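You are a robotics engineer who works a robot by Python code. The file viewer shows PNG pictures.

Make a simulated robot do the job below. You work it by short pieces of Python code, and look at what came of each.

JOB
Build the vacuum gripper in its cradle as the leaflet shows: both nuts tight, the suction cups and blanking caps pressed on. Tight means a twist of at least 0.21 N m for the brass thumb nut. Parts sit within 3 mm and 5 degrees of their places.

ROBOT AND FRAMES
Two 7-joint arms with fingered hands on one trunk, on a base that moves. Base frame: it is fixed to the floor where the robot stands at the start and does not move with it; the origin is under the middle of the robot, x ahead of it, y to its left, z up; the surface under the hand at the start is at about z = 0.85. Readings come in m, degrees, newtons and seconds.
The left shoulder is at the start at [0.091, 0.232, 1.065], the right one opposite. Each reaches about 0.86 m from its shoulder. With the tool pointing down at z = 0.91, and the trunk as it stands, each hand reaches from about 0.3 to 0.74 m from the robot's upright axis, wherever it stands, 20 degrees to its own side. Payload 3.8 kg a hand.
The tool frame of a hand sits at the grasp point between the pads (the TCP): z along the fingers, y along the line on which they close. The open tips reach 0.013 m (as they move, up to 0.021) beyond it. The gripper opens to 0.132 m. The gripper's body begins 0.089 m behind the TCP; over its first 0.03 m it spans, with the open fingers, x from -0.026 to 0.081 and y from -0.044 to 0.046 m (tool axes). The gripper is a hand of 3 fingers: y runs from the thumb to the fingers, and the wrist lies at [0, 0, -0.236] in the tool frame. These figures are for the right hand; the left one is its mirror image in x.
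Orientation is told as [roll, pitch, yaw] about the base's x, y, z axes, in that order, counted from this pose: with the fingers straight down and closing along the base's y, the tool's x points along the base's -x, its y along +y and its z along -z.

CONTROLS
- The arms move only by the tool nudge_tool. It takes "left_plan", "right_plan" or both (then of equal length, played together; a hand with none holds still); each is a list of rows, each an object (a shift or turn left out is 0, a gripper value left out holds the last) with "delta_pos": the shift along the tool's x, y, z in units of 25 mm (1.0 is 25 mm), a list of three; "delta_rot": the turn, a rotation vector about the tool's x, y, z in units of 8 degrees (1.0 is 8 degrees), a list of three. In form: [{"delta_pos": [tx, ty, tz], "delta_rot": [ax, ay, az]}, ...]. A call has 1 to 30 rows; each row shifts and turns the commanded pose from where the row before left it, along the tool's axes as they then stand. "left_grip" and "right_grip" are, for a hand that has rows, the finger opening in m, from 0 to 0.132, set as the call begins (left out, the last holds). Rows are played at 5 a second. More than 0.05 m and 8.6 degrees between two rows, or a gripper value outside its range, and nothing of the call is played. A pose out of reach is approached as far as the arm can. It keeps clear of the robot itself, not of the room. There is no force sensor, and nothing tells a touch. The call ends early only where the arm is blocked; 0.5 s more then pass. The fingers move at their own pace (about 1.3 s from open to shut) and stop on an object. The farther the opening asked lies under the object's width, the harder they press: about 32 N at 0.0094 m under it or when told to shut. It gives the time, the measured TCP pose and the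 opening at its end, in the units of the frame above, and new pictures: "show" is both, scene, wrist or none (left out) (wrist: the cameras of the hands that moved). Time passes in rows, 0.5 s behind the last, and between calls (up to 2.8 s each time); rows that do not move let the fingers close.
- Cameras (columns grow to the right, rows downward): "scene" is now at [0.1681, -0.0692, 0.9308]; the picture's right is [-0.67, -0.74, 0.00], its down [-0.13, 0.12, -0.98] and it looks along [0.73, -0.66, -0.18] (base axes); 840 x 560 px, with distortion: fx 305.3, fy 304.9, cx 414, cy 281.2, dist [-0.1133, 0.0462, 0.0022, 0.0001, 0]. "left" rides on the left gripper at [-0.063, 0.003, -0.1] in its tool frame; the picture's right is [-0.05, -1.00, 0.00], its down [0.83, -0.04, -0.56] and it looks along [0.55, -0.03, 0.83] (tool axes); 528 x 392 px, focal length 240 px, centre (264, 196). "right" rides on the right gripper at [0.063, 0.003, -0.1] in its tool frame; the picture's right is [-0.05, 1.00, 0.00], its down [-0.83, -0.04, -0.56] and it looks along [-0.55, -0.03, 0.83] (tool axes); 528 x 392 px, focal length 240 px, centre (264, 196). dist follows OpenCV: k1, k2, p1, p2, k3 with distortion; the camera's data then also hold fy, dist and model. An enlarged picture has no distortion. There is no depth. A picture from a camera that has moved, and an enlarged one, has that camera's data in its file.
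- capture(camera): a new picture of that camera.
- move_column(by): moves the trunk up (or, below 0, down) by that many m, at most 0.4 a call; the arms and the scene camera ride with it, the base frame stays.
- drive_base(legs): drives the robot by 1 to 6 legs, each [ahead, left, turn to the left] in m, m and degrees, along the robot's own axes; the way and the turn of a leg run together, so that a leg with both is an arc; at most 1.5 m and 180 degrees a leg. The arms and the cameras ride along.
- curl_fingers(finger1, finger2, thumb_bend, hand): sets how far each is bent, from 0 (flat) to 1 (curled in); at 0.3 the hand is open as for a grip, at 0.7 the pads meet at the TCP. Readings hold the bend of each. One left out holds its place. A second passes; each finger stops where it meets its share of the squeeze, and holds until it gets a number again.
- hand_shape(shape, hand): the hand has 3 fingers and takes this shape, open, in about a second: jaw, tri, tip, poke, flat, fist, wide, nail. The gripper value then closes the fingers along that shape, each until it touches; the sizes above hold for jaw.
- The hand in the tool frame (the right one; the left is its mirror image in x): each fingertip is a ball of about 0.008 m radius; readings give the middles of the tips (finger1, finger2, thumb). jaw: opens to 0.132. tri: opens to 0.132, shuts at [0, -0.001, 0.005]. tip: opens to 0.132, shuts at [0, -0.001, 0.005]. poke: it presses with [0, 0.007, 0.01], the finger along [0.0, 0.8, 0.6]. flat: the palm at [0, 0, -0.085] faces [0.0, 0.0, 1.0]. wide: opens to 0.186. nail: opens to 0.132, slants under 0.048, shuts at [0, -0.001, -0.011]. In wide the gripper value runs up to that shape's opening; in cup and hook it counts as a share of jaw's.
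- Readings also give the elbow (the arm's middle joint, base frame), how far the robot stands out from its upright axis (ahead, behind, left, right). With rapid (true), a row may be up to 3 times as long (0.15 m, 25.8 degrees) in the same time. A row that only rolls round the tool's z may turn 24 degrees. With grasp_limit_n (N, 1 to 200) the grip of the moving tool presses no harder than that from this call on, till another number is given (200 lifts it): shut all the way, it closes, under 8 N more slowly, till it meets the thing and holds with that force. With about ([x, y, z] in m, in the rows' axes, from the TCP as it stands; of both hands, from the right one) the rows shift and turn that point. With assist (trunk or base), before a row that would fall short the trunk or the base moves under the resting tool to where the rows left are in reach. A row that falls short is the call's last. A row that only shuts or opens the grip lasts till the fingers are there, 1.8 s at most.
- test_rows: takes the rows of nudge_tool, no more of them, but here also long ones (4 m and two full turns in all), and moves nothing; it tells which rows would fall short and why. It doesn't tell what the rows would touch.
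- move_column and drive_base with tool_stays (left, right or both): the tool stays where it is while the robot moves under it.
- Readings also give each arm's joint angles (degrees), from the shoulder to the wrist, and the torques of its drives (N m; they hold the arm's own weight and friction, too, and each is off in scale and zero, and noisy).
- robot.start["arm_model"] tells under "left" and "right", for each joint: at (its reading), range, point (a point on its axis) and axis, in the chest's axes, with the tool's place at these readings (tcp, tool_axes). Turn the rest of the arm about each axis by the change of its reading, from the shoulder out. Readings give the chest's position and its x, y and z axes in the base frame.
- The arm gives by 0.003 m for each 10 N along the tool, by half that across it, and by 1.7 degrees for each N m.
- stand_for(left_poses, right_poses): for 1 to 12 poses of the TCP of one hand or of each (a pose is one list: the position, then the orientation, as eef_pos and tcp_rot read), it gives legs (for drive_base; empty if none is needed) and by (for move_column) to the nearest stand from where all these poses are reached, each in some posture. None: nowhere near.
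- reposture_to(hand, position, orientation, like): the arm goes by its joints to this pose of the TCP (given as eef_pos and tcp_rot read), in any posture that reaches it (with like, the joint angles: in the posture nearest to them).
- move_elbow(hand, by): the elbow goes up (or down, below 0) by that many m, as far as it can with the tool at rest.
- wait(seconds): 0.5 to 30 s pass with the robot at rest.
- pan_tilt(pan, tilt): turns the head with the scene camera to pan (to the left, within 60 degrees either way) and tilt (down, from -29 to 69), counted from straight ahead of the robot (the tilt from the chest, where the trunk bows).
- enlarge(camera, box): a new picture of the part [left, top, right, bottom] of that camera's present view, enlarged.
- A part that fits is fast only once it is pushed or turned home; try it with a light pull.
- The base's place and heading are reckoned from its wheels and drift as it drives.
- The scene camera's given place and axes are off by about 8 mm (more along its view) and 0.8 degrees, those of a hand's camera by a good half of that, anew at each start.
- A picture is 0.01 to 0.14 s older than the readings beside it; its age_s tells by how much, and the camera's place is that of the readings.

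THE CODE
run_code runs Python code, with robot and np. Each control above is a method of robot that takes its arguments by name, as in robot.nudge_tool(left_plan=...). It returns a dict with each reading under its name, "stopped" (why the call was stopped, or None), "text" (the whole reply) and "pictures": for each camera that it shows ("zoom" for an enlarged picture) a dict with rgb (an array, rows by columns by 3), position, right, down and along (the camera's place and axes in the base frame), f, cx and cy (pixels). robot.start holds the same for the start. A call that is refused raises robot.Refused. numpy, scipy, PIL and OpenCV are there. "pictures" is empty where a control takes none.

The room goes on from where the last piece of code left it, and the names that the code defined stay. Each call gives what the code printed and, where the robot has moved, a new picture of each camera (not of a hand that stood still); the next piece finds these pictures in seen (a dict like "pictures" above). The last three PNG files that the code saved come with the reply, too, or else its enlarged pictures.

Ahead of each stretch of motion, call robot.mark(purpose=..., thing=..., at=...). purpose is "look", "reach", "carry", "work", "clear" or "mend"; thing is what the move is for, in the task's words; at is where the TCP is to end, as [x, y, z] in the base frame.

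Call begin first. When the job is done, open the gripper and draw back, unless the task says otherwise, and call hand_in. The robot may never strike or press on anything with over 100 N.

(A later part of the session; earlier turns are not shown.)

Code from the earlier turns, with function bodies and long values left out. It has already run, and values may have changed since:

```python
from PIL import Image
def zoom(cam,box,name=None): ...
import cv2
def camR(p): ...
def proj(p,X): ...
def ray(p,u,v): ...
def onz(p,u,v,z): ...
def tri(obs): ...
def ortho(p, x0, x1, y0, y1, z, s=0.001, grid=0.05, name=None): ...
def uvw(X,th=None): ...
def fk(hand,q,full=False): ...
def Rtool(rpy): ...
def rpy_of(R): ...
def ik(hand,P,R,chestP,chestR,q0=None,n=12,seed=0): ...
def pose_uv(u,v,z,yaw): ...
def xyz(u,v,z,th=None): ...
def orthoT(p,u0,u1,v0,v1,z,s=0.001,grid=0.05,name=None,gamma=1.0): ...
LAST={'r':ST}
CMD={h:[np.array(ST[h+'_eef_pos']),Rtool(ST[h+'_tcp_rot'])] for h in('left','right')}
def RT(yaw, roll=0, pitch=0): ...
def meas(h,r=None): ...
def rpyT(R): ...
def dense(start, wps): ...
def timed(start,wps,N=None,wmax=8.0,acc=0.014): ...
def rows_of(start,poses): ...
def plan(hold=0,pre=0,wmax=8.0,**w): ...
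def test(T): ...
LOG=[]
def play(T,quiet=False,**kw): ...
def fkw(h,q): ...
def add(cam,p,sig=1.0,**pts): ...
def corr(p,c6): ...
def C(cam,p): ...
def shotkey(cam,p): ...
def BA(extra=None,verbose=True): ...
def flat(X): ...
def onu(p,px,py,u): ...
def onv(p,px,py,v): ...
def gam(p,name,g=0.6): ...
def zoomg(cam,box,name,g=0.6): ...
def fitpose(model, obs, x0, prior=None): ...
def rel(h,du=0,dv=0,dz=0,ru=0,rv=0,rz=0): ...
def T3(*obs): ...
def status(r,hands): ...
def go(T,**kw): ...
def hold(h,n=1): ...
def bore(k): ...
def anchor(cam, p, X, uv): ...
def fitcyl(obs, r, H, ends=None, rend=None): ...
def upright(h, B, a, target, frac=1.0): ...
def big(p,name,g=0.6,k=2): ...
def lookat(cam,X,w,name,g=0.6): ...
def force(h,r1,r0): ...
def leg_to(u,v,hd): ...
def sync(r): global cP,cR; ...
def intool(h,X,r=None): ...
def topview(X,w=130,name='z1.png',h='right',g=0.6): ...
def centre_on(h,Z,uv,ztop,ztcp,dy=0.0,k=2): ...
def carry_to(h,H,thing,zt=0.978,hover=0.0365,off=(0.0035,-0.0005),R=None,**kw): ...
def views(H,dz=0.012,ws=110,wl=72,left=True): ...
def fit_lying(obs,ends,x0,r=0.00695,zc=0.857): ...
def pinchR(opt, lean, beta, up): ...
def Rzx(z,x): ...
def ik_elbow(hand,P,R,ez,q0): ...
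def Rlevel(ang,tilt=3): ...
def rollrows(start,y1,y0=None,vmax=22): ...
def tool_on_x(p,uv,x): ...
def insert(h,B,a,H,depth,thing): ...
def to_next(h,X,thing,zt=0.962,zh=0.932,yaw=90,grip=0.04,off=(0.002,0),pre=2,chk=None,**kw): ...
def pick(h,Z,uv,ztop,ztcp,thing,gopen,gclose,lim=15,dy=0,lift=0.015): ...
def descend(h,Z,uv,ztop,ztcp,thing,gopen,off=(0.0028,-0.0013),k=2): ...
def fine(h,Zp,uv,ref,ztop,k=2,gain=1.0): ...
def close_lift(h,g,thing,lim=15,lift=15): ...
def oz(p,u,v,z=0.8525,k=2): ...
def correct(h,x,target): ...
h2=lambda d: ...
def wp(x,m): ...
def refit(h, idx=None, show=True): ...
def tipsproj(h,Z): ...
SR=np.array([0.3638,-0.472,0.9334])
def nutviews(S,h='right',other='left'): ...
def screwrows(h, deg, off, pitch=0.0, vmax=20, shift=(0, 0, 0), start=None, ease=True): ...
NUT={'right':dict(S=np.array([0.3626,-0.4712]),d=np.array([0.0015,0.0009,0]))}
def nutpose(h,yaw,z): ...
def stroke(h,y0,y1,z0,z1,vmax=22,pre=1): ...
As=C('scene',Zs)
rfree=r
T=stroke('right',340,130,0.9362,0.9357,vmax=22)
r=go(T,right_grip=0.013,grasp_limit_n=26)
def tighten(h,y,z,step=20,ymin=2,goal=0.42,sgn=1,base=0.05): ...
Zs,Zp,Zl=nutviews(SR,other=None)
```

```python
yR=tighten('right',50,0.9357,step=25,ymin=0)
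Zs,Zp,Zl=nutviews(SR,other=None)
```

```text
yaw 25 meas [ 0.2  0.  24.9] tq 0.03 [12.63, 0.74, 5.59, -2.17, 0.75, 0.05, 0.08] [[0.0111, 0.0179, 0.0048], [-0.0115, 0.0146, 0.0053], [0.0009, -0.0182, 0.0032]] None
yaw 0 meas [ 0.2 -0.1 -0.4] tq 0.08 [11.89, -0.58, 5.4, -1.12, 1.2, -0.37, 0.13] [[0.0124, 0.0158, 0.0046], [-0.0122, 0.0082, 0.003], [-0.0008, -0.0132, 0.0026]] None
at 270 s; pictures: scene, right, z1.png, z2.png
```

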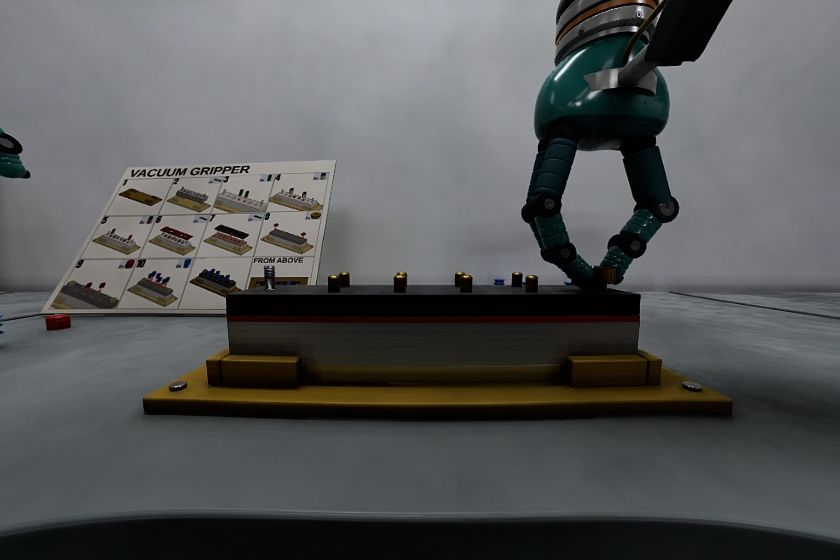

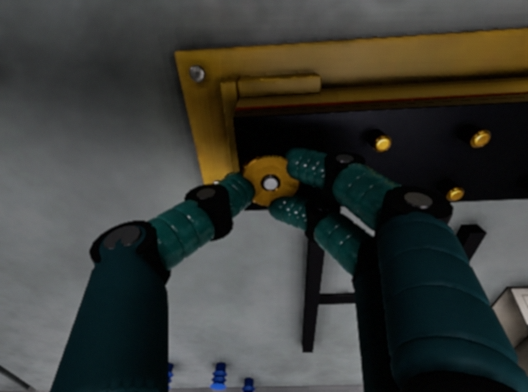

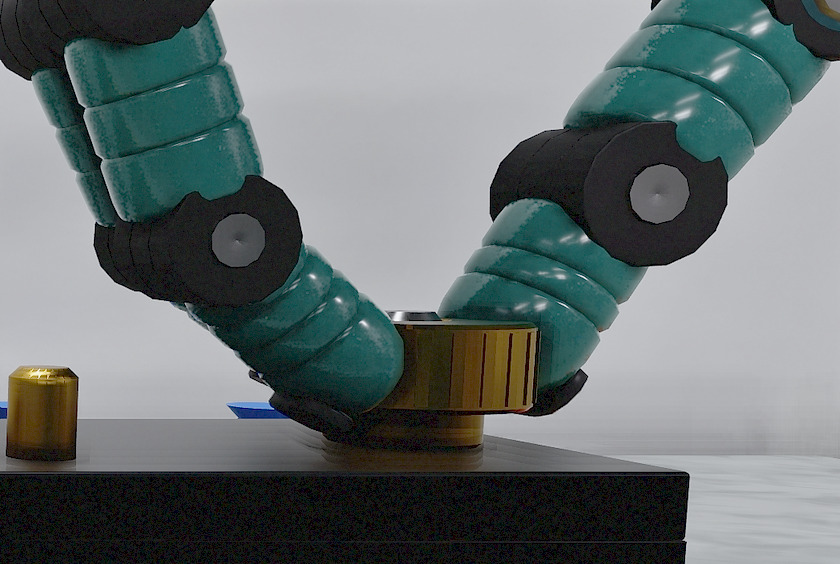

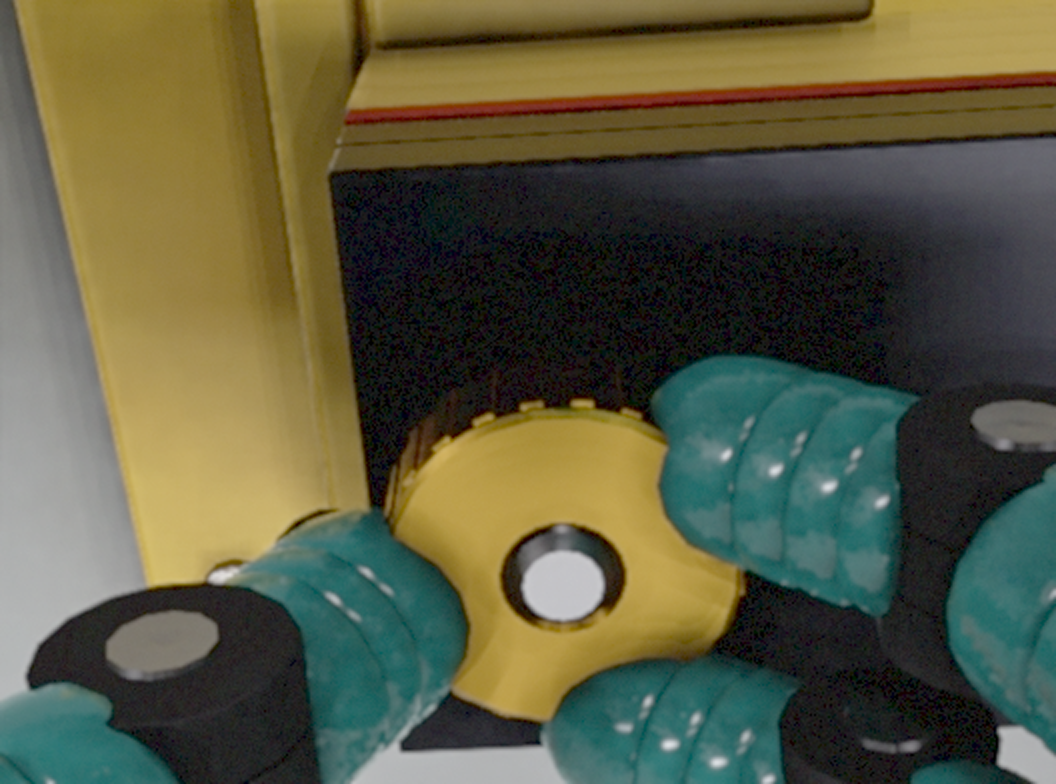

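```python
r=LAST['r']; status(r,['right']); print(force('right',r,LOG[-2][0]))
for i in range(-8,0): 
    q=LOG[i][0]; print(q['t'],q['right_finger_gap'],q['right_bend'],q['right_eef_pos'],q['right_joint torques'])
Zl=lookat('left',SR+[0,0,-0.005],88,'z3.png',0.45)
Zs=lookat('scene',SR+[0,0,-0.005],140,'z1.png',0.35)
print(r['text'])
```

```text
right t 270.0 uvz [ 0.3665 -0.4722  0.9343] rpy [ 0.2 -0.1 -0.4] | meas-cmd mm [ 2.4 -0.1 -1.4] deg [-0.2 -0.1  0.4] gap 0.0156
   q [151.7, 68.9, -103.7, 122.9, -62.4, 75.4, 167.1] tq [11.89, -0.58, 5.4, -1.12, 1.2, -0.37, 0.13] 
   tips [[0.0124, 0.0158, 0.0046], [-0.0122, 0.0082, 0.003], [-0.0008, -0.0132, 0.0026]] bend [0.65, 0.71, 0.65]
[-1.7  2.3 -3. ]
260.6 0.0346 [0.59, 0.59, 0.59] [0.1832, -0.5684, 0.9351] [12.04, 2.5, 5.47, -1.91, 0.12, 0.18, 0.02]
264.3 0.0197 [0.64, 0.66, 0.64] [0.1832, -0.5639, 0.9331] [12.55, 2.48, 4.96, -2.45, -0.04, 0.81, 0.12]
265.2 0.0199 [0.64, 0.66, 0.64] [0.1854, -0.564, 0.933] [12.59, 2.51, 5.4, -2.28, 0.09, 0.81, 0.03]
266.0 0.0199 [0.64, 0.66, 0.64] [0.1856, -0.5645, 0.9329] [12.78, 0.9, 5.15, -2.09, 0.63, 0.58, 0.1]
266.8 0.0199 [0.64, 0.66, 0.64] [0.1847, -0.5649, 0.9329] [12.77, 1.96, 4.91, -2.23, 0.55, 0.81, 0.07]
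267.5 0.02 [0.64, 0.66, 0.64] [0.1842, -0.5658, 0.9337] [12.6, 0.51, 5.25, -2.1, 0.9, 0.34, 0.08]
268.7 0.0201 [0.64, 0.66, 0.64] [0.1843, -0.5671, 0.9329] [12.63, 0.74, 5.59, -2.17, 0.75, 0.05, 0.08]
270.0 0.0156 [0.65, 0.71, 0.65] [0.185, -0.5684, 0.9343] [11.89, -0.58, 5.4, -1.12, 1.2, -0.37, 0.13]
t: 270.0
left_eef_pos: [0.3532, -0.0781, 1.0292]
left_tcp_rot: [0.1, 0.0, 70.9]
left_finger_gap: 0.1318
left_shape: jaw
left_bend: [0.3, 0.3, 0.3]
left_fingertips: [[-0.0118, 0.074, 0.0048], [0.0123, 0.0745, 0.0039], [-0.0003, -0.0748, 0.0041]]
left_joint angles: [137.1, 108.3, -79.5, 109.9, -65.5, 109.6, 36.0]
left_joint torques: [8.12, -2.48, 4.95, -0.36, -0.17, -0.06, -0.03]
left_elbow: [0.1734, 0.1325, 1.1555]
right_eef_pos: [0.185, -0.5684, 0.9343]
right_tcp_rot: [0.2, -0.1, -20.2]
right_finger_gap: 0.0156
right_shape: jaw
right_bend: [0.65, 0.71, 0.65]
right_fingertips: [[0.0124, 0.0158, 0.0046], [-0.0122, 0.0082, 0.003], [-0.0008, -0.0132, 0.0026]]
right_joint angles: [151.7, 68.9, -103.7, 122.9, -62.4, 75.4, 167.1]
right_joint torques: [11.89, -0.58, 5.4, -1.12, 1.2, -0.37, 0.13]
right_elbow: [0.0027, -0.7983, 1.2321]
right joints allow a turn about the tool's z of: [10.0, -350.0]
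trunk travel left (down, up): [-0.349, 0.132]
robot x, y, heading: [-0.1579, -0.3201, -19.8]
stands out: [0.486, 0.28, 0.606, 0.472]
chest position: [-0.1119, -0.3332, 1.0469]
chest axes: [[0.8224, -0.2934, -0.4875], [0.3362, 0.9418, 0.0003], [0.459, -0.1642, 0.8731]]
head pan, tilt: [0.0, 6.0]
at 270 s; pictures: z3.png, z1.png
```

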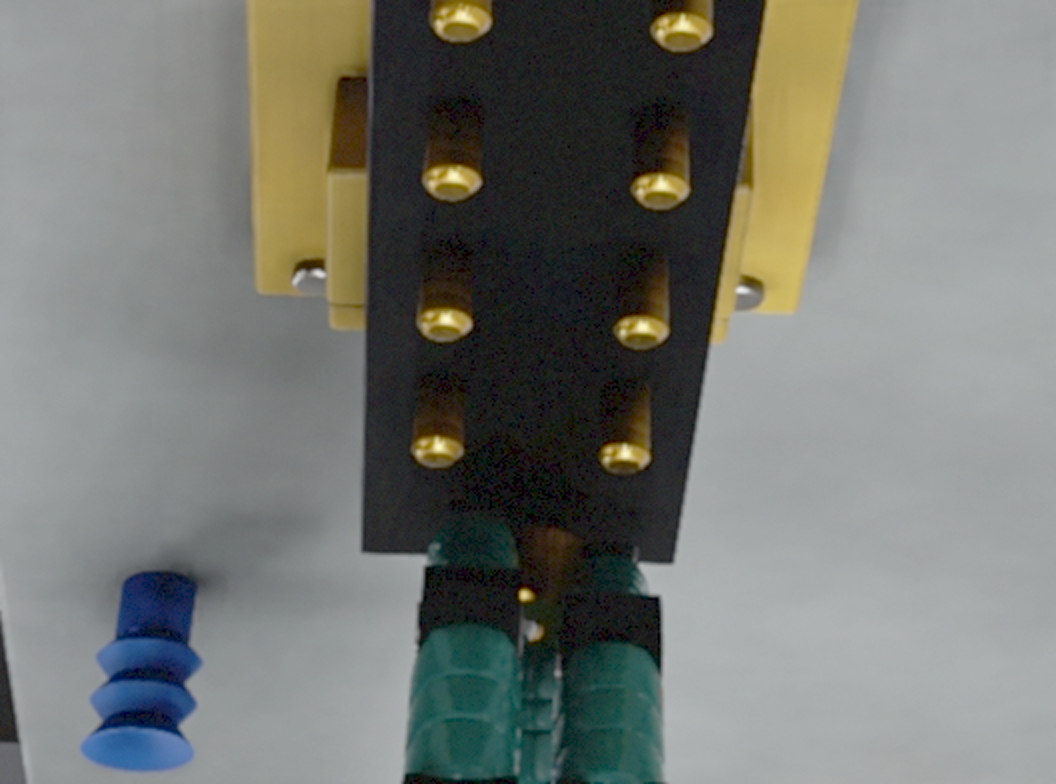

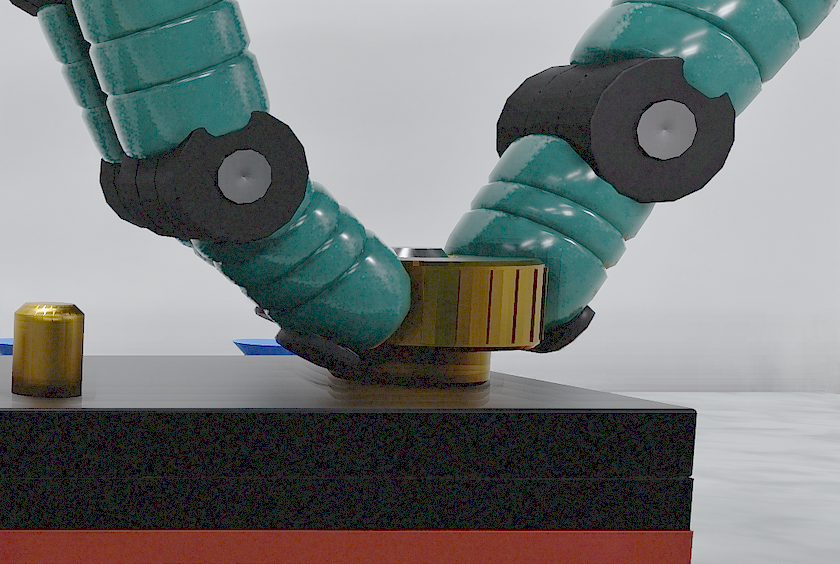

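```python
T=stroke('right',0,170,0.9357,0.9354,vmax=22,pre=2)
robot.mark(purpose='work',thing='thumb nut',at=list(T['right'][-1][0]))
r=go(T,right_grip=0.036); rfree=r
Zs,Zp,Zl=nutviews(SR)
```

```text
right t 273.6 uvz [ 0.3613 -0.4693  0.9343] rpy [  0.1  -0.1 170.2] | meas-cmd mm [ 0.   0.7 -1.1] deg [-0.1 -0.1 -0.2] gap 0.0359
   q [134.9, 69.1, -82.6, 123.5, -67.5, 86.2, 2.7] tq [11.5, 1.24, 5.24, -2.55, 0.06, 0.22, 0.03] 
   tips [[0.0117, 0.0255, 0.005], [-0.0118, 0.0271, 0.0045], [-0.0001, -0.0266, 0.0045]] bend [0.59, 0.59, 0.59]
at 274 s; pictures: scene, right, z1.png, z2.png, z3.png
```

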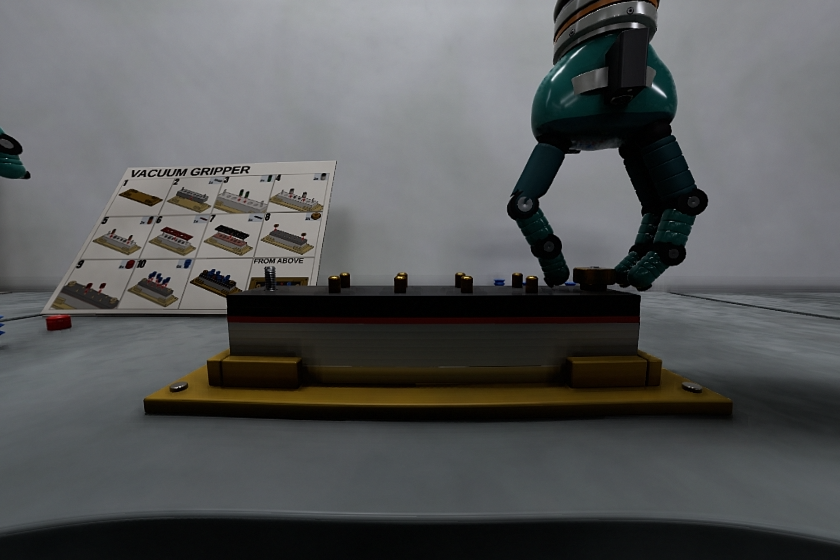

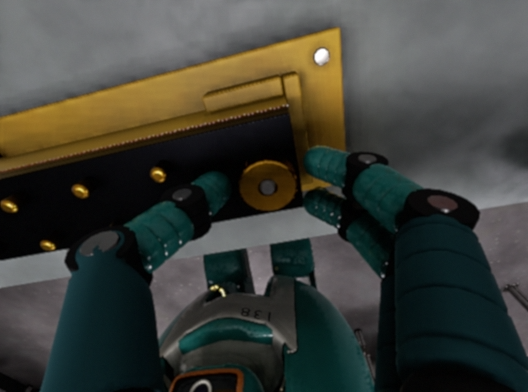

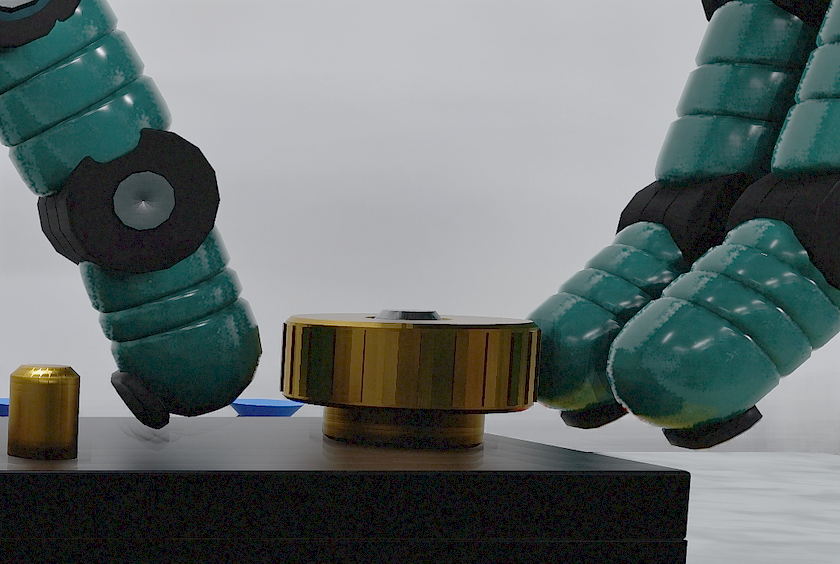

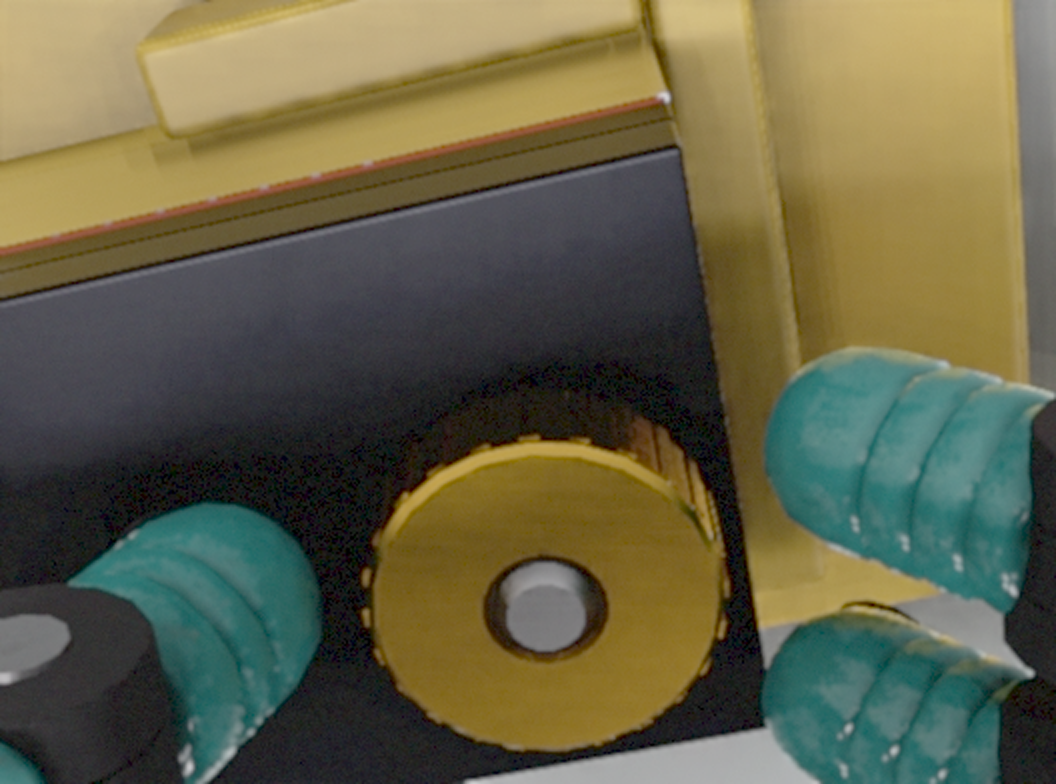

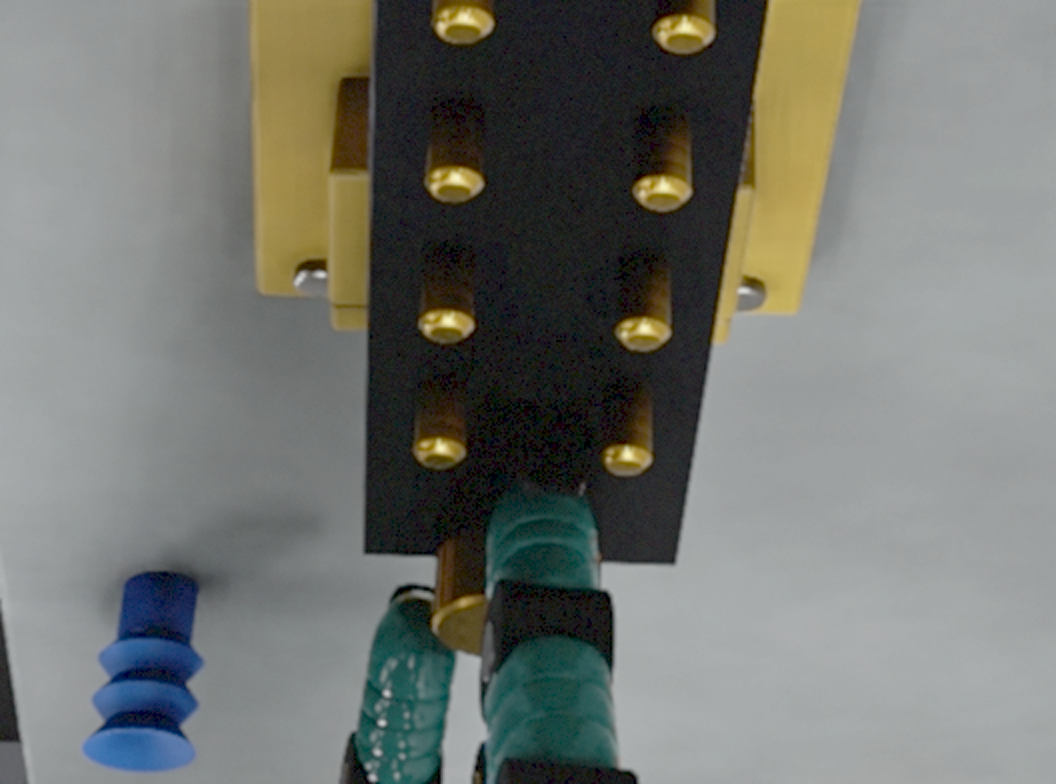

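```python
NUT['right']['S']=np.array([0.3621,-0.4713])
r=go({'right':[tuple(CMD['right']),nutpose('right',170,0.9354)]},right_grip=0.013,grasp_limit_n=26)
Zp0=zoom('right',[180,90,350,216]); big(Zp0,'z3.png',0.45)
y=170
for k in range(3):
    r=go(stroke('right',y,y-5,0.9354,0.9354,pre=0),quiet=True); y-=5
    print(y,rpyT(meas('right')[1]).round(1),r['right_joint torques'],r['right_fingertips'],r['right_finger_gap'],r['stopped'])
    if r['stopped'] or r['right_joint torques'][6]>0.45 or r['right_finger_gap']<0.017: break
yR=y
Zs,Zp,Zl=nutviews(SR,other=None)
```

```text
right t 274.7 uvz [ 0.3618 -0.4689  0.9322] rpy [  0.   -0.1 169.9] | meas-cmd mm [ 1.   1.2 -3.2] deg [ 0.  -0.1  0.1] gap 0.0212
   q [134.8, 69.0, -82.6, 123.5, -67.6, 86.1, 3.0] tq [12.47, 2.82, 5.21, -1.43, 0.39, 0.87, 0.07] 
   tips [[0.0122, 0.0186, 0.005], [-0.0119, 0.0151, 0.0043], [0.0, -0.0181, 0.0029]] bend [0.64, 0.66, 0.64]
165 [ -0.1   0.  165.3] [11.08, 3.01, 4.3, -1.13, 0.65, 1.37, 0.08] [[0.0129, 0.0132, 0.0041], [-0.0116, 0.012, 0.0036], [0.0002, -0.0141, 0.0017]] 0.0178 None
160 [  0.2   0.  160.1] [11.94, 1.78, 4.45, -1.64, 0.47, 0.95, 0.11] [[0.0124, 0.0137, 0.0042], [-0.0116, 0.012, 0.0036], [0.0001, -0.0151, 0.0031]] 0.0167 None
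at 276 s; pictures: scene, right, z3.png, z1.png, z2.png
```

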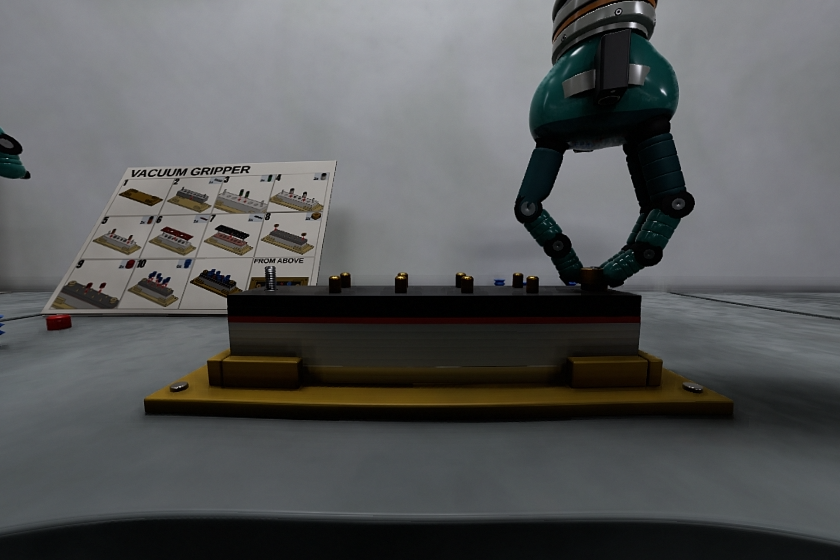

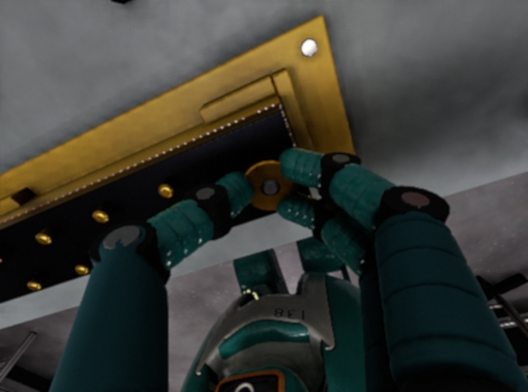

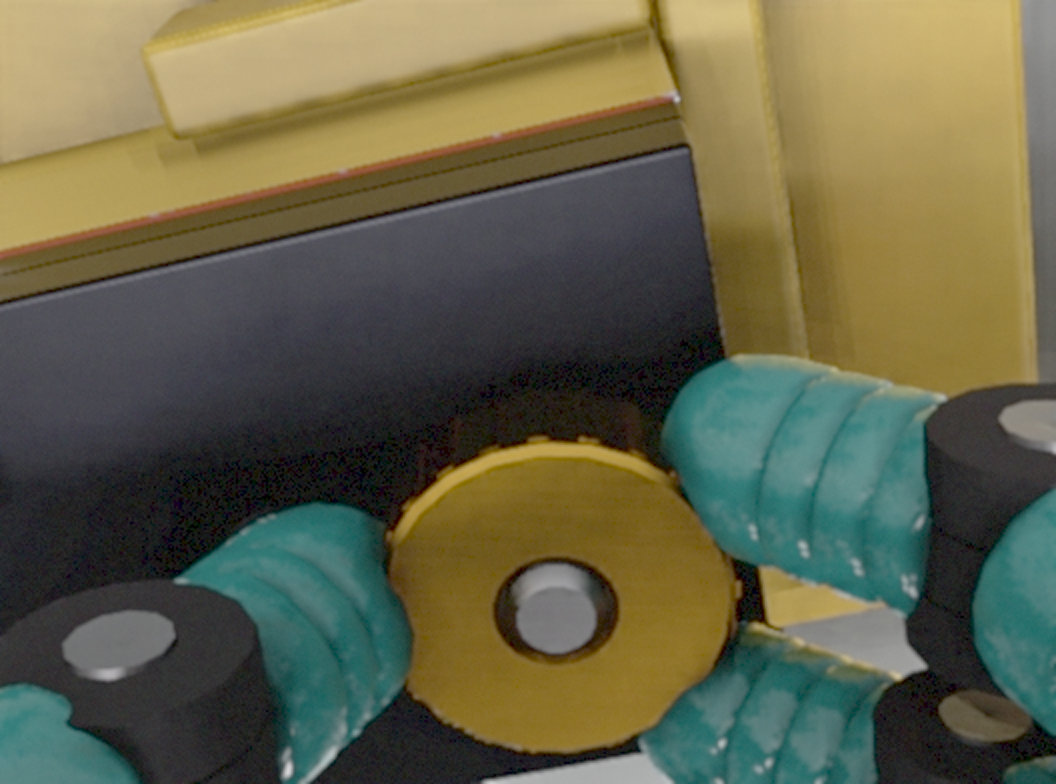

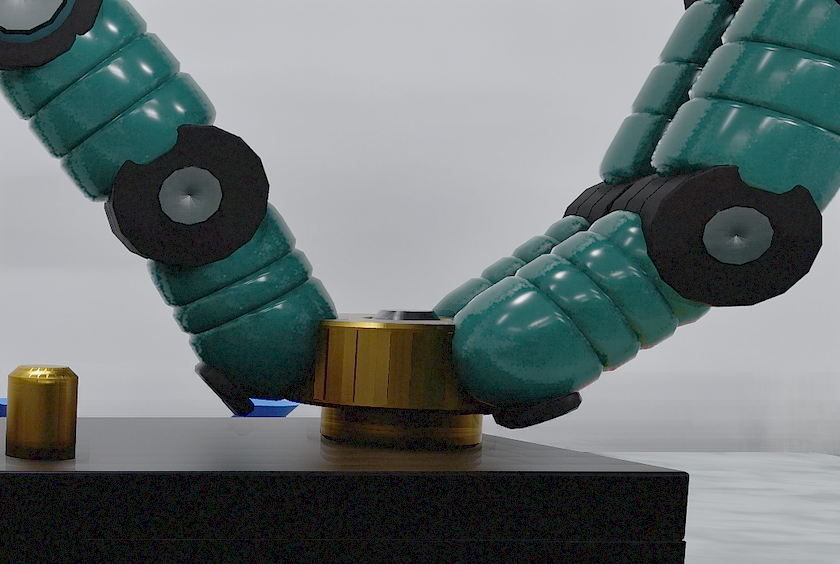

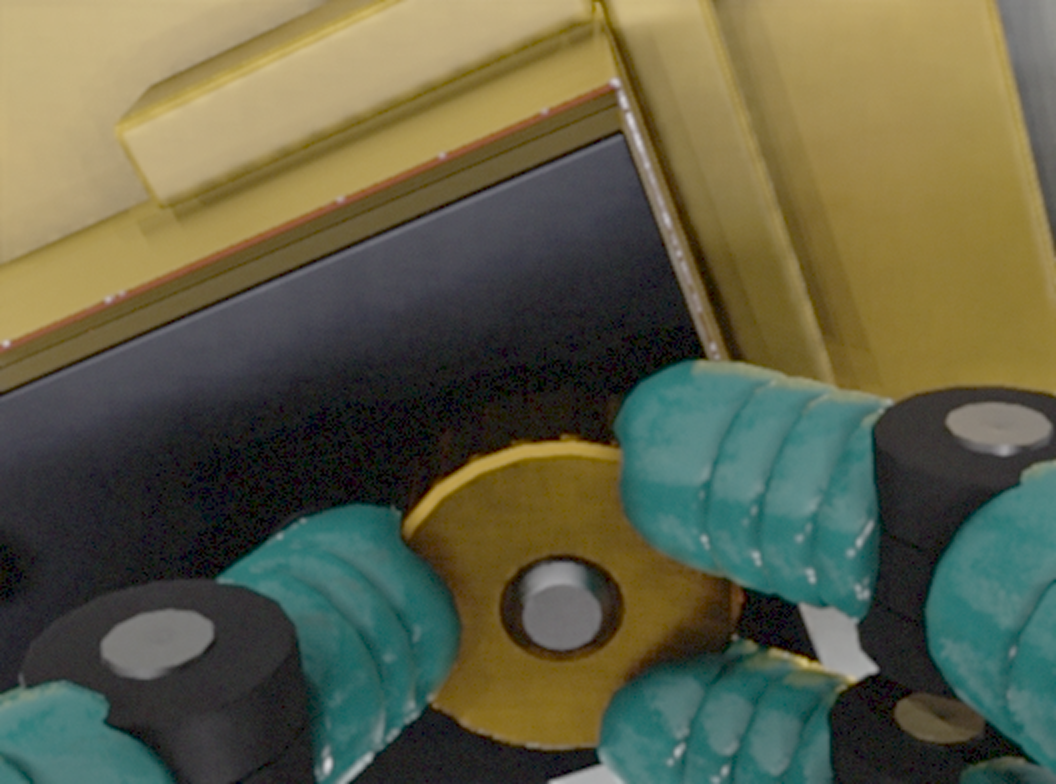

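```python
status(LAST['r'],['right'])
robot.mark(purpose='work',thing='thumb nut',at=list(CMD['right'][0]))
y=160
r=play({'right':[nutpose('right',y,0.9346)]*2},right_grip=0.030); rfree=r
r=play(hold('right'),right_grip=0.013,grasp_limit_n=26)
for k in range(5):
    y-=0.5
    r=play({'right':[nutpose('right',y,0.9346)]},quiet=True)
    print(y,rpyT(meas('right')[1]).round(1),r['right_joint angles'][6],r['right_joint torques'],r['right_fingertips'],r['right_finger_gap'],r['stopped'])
    if r['stopped'] or r['right_joint torques'][6]>0.45 or r['right_finger_gap']<0.0185: break
yR=y
Zs,Zp,Zl=nutviews(SR,other=None)
```

```text
right t 276.1 uvz [ 0.3615 -0.4691  0.9349] rpy [  0.2   0.  160.1] | meas-cmd mm [ 0.5  0.8 -0.5] deg [-0.2  0.  -0.1] gap 0.0167
   q [135.4, 68.9, -83.2, 123.3, -67.5, 85.9, 12.7] tq [11.94, 1.78, 4.45, -1.64, 0.47, 0.95, 0.11] 
   tips [[0.0124, 0.0137, 0.0042], [-0.0116, 0.012, 0.0036], [0.0001, -0.0151, 0.0031]] bend [0.67, 0.69, 0.65]
right t 277.5 uvz [ 0.3613 -0.4697  0.9332] rpy [  0.1   0.  160.1] | meas-cmd mm [ 0.3  0.2 -1.4] deg [-0.1  0.  -0.1] gap 0.0298
   q [135.3, 69.1, -83.2, 123.6, -67.6, 85.8, 12.8] tq [12.02, 1.6, 5.12, -2.3, -0.03, 0.12, 0.04] 
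   tips [[0.0126, 0.0232, 0.0052], [-0.0115, 0.0219, 0.0049], [-0.0003, -0.0238, 0.0038]] bend [0.61, 0.61, 0.61]
right t 278.6 uvz [ 0.3624 -0.4686  0.9324] rpy [  0.2   0.  160.1] | meas-cmd mm [ 1.4  1.4 -2.2] deg [-0.2  0.  -0.1] gap 0.0207
   q [135.3, 69.0, -83.3, 123.6, -67.6, 85.8, 12.8] tq [12.14, 1.81, 5.28, -2.44, -0.03, 0.63, 0.04] 
   tips [[0.0116, 0.0167, 0.0047], [-0.012, 0.0154, 0.0039], [0.0002, -0.0181, 0.0045]] bend [0.64, 0.66, 0.64]
159.5 [  0.2   0.1 159.7] 13.2 [11.92, 2.69, 4.79, -2.23, -0.15, 0.77, 0.07] [[0.0116, 0.0167, 0.0047], [-0.012, 0.0154, 0.0039], [0.0002, -0.0181, 0.0045]] 0.0202 None
159.0 [  0.2   0.  159.4] 13.5 [12.09, 3.02, 4.55, -2.15, -0.12, 0.79, 0.12] [[0.0116, 0.0167, 0.0047], [-0.012, 0.0154, 0.0039], [0.0002, -0.0181, 0.0045]] 0.0201 None
158.5 [  0.2   0.  158.8] 14.1 [12.22, 2.93, 4.58, -2.12, -0.08, 0.78, 0.1] [[0.0116, 0.0167, 0.0047], [-0.012, 0.0154, 0.0039], [0.0002, -0.0181, 0.0045]] 0.0201 None
158.0 [  0.   0. 158.] 14.9 [11.98, 2.59, 4.7, -1.41, 0.38, 0.8, 0.12] [[0.0116, 0.0167, 0.0047], [-0.012, 0.0154, 0.0039], [0.0002, -0.0181, 0.0045]] 0.02 None
157.5 [  0.1   0.  157.8] 15.1 [11.73, 2.32, 4.36, -2.43, -0.06, 0.81, 0.1] [[0.0116, 0.0167, 0.0047], [-0.012, 0.0154, 0.0039], [0.0002, -0.0181, 0.0045]] 0.0198 None
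at 281 s; pictures: scene, right, z1.png, z2.png
```

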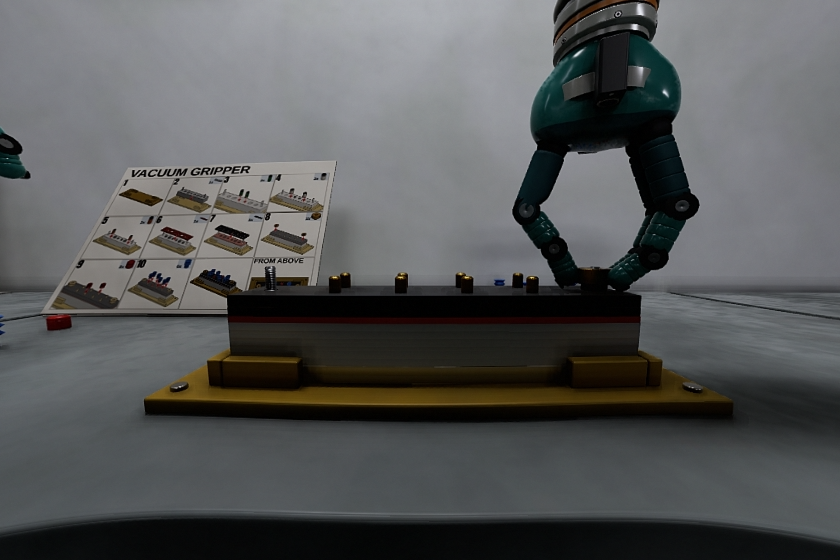

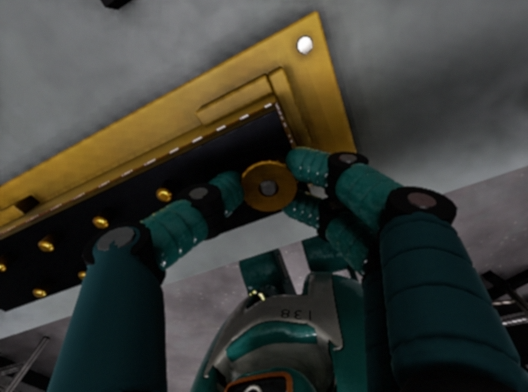

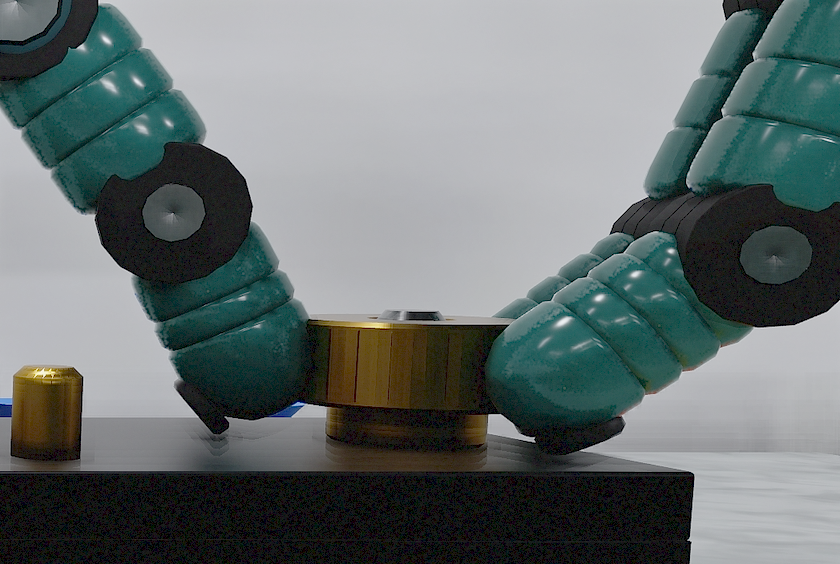

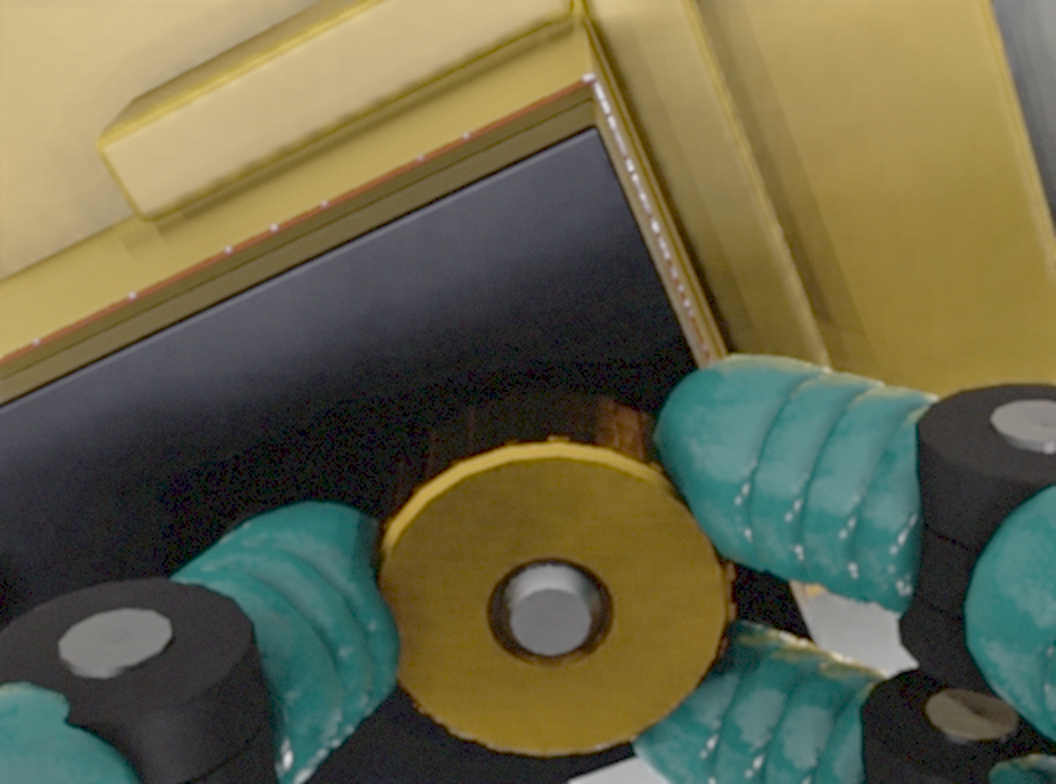

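```python
def rim(Z,h='right',ztop=0.9322):
    # unwrap the nut's rim as seen by the hand camera, in bench angles
    p=C(h,Z); return p
def slow(h,y,dy,n,z,**kw):
    r=play({h:[nutpose(h,y-dy*(i+1),z) for i in range(n)]},quiet=True,**kw); y-=dy*n
    print(y,rpyT(meas(h)[1]).round(1),r[h+'_joint torques'],r[h+'_fingertips'],r[h+'_finger_gap'],'z',r[h+'_eef_pos'][2],r['stopped'])
    return y,r
shots=[Zp]
for k in range(3):
    yR,r=slow('right',yR,1.0,4,0.9346)
    shots.append(zoom('right',[180,90,350,216]))
    if r['stopped'] or r['right_joint torques'][6]>0.42 or r['right_finger_gap']<0.0185: break
im=np.vstack([cv2.resize(((s['rgb'][200:270,170:390]/255.)**0.4*255).astype('uint8'),None,fx=4,fy=4,interpolation=cv2.INTER_CUBIC) for s in shots]); Image.fromarray(im).save('z3.png')
Zs,Zp,Zl=nutviews(SR,other=None)
```

```text
153.5 [  0.1   0.1 153.7] [12.16, 2.29, 4.36, -1.98, -0.13, 0.78, 0.11] [[0.0116, 0.0167, 0.0047], [-0.012, 0.0154, 0.0039], [0.0002, -0.0181, 0.0045]] 0.0198 z 0.9323 None
149.5 [  0.    0.  149.8] [12.12, 2.7, 4.4, -2.05, -0.1, 0.71, 0.11] [[0.0116, 0.0167, 0.0047], [-0.012, 0.0154, 0.0039], [0.0002, -0.0181, 0.0045]] 0.0198 z 0.9323 None
145.5 [ -0.1   0.2 145.7] [11.99, 2.42, 4.45, -1.5, 0.51, 0.86, 0.13] [[0.0116, 0.0167, 0.0047], [-0.012, 0.0154, 0.0039], [0.0002, -0.0181, 0.0045]] 0.0197 z 0.9323 None
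at 284 s; pictures: scene, right, z3.png, z1.png, z2.png
```

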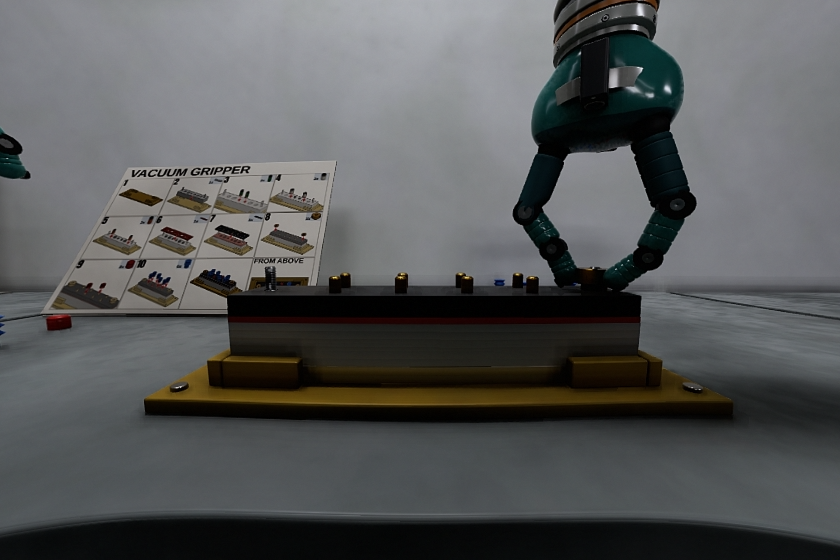

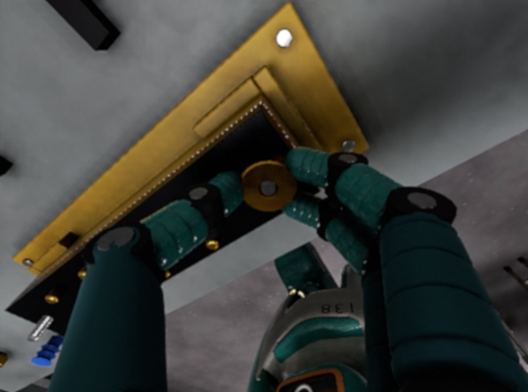

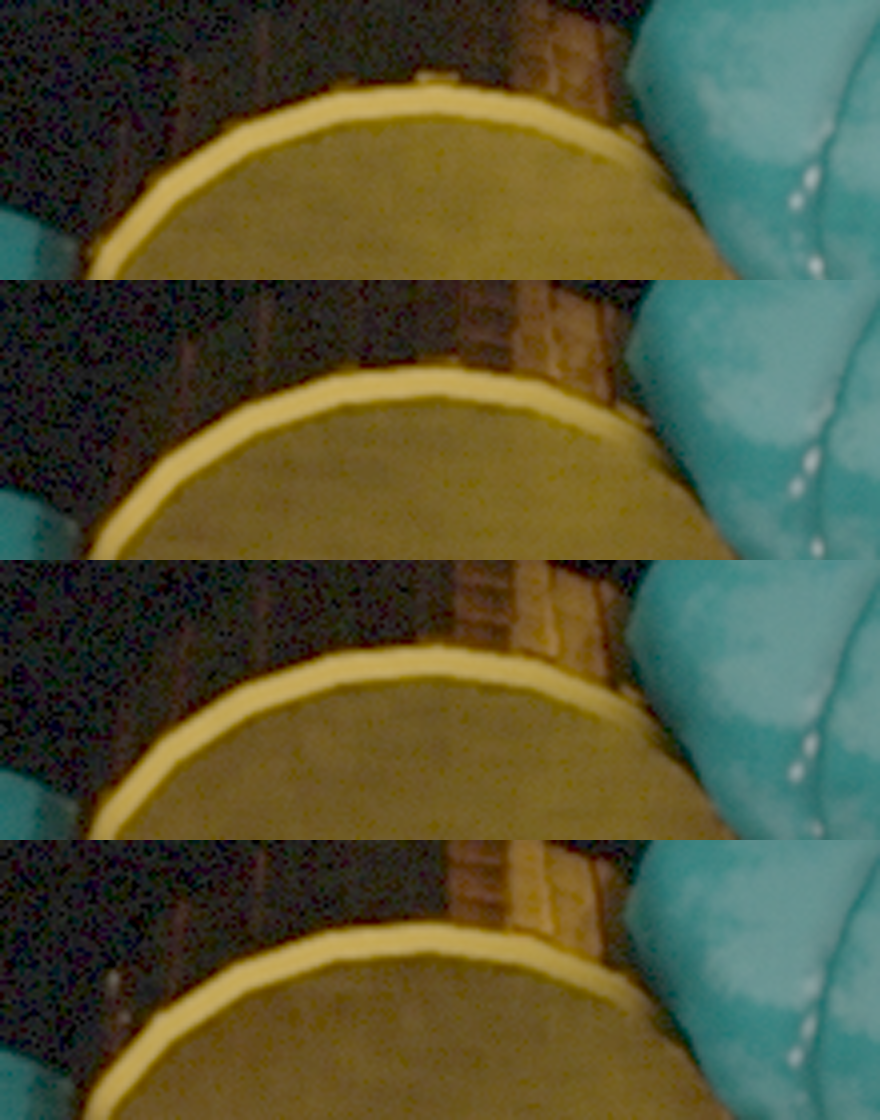

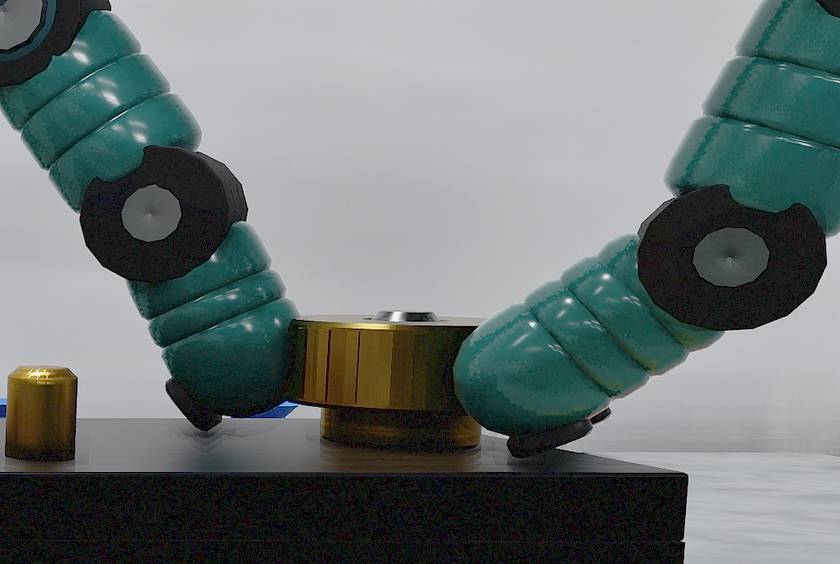

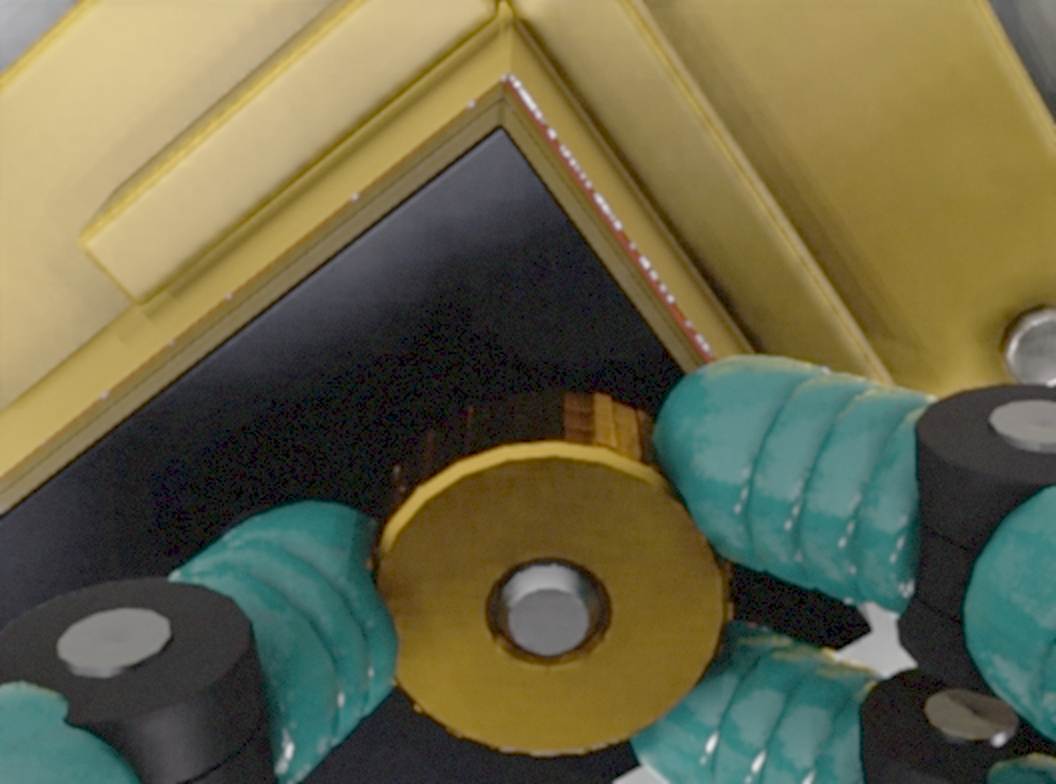

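```python
def rimstrip(shots,name='z3.png'):
    im=np.vstack([cv2.resize(((s['rgb'][190:260,170:390]/255.)**0.4*255).astype('uint8'),None,fx=4,fy=4,interpolation=cv2.INTER_CUBIC) for s in shots[-4:]]); Image.fromarray(im).save(name)
shots=[Zp]
for k in range(3):
    yR,r=slow('right',yR,2.5,6,0.9346)
    shots.append(zoom('right',[180,90,350,216]))
    if r['stopped'] or r['right_joint torques'][6]>0.36 or r['right_finger_gap']<0.0185: break
rimstrip(shots)
Zs,Zp,Zl=nutviews(SR,other=None)
```

```text
130.5 [ -0.3   0.  130.8] [12.56, 2.43, 4.67, -2.13, 0.42, 0.99, 0.1] [[0.0116, 0.0167, 0.0047], [-0.012, 0.0154, 0.0039], [0.0002, -0.019, 0.0037]] 0.0197 z 0.932 None
115.5 [ -0.3  -0.2 115.8] [11.49, 2.09, 4.39, -2.04, 0.05, 0.78, 0.16] [[0.0118, 0.0143, 0.0044], [-0.0122, 0.0116, 0.0043], [0.0002, -0.0151, 0.0029]] 0.0157 z 0.9338 None
at 287 s; pictures: scene, right, z3.png, z1.png, z2.png
```

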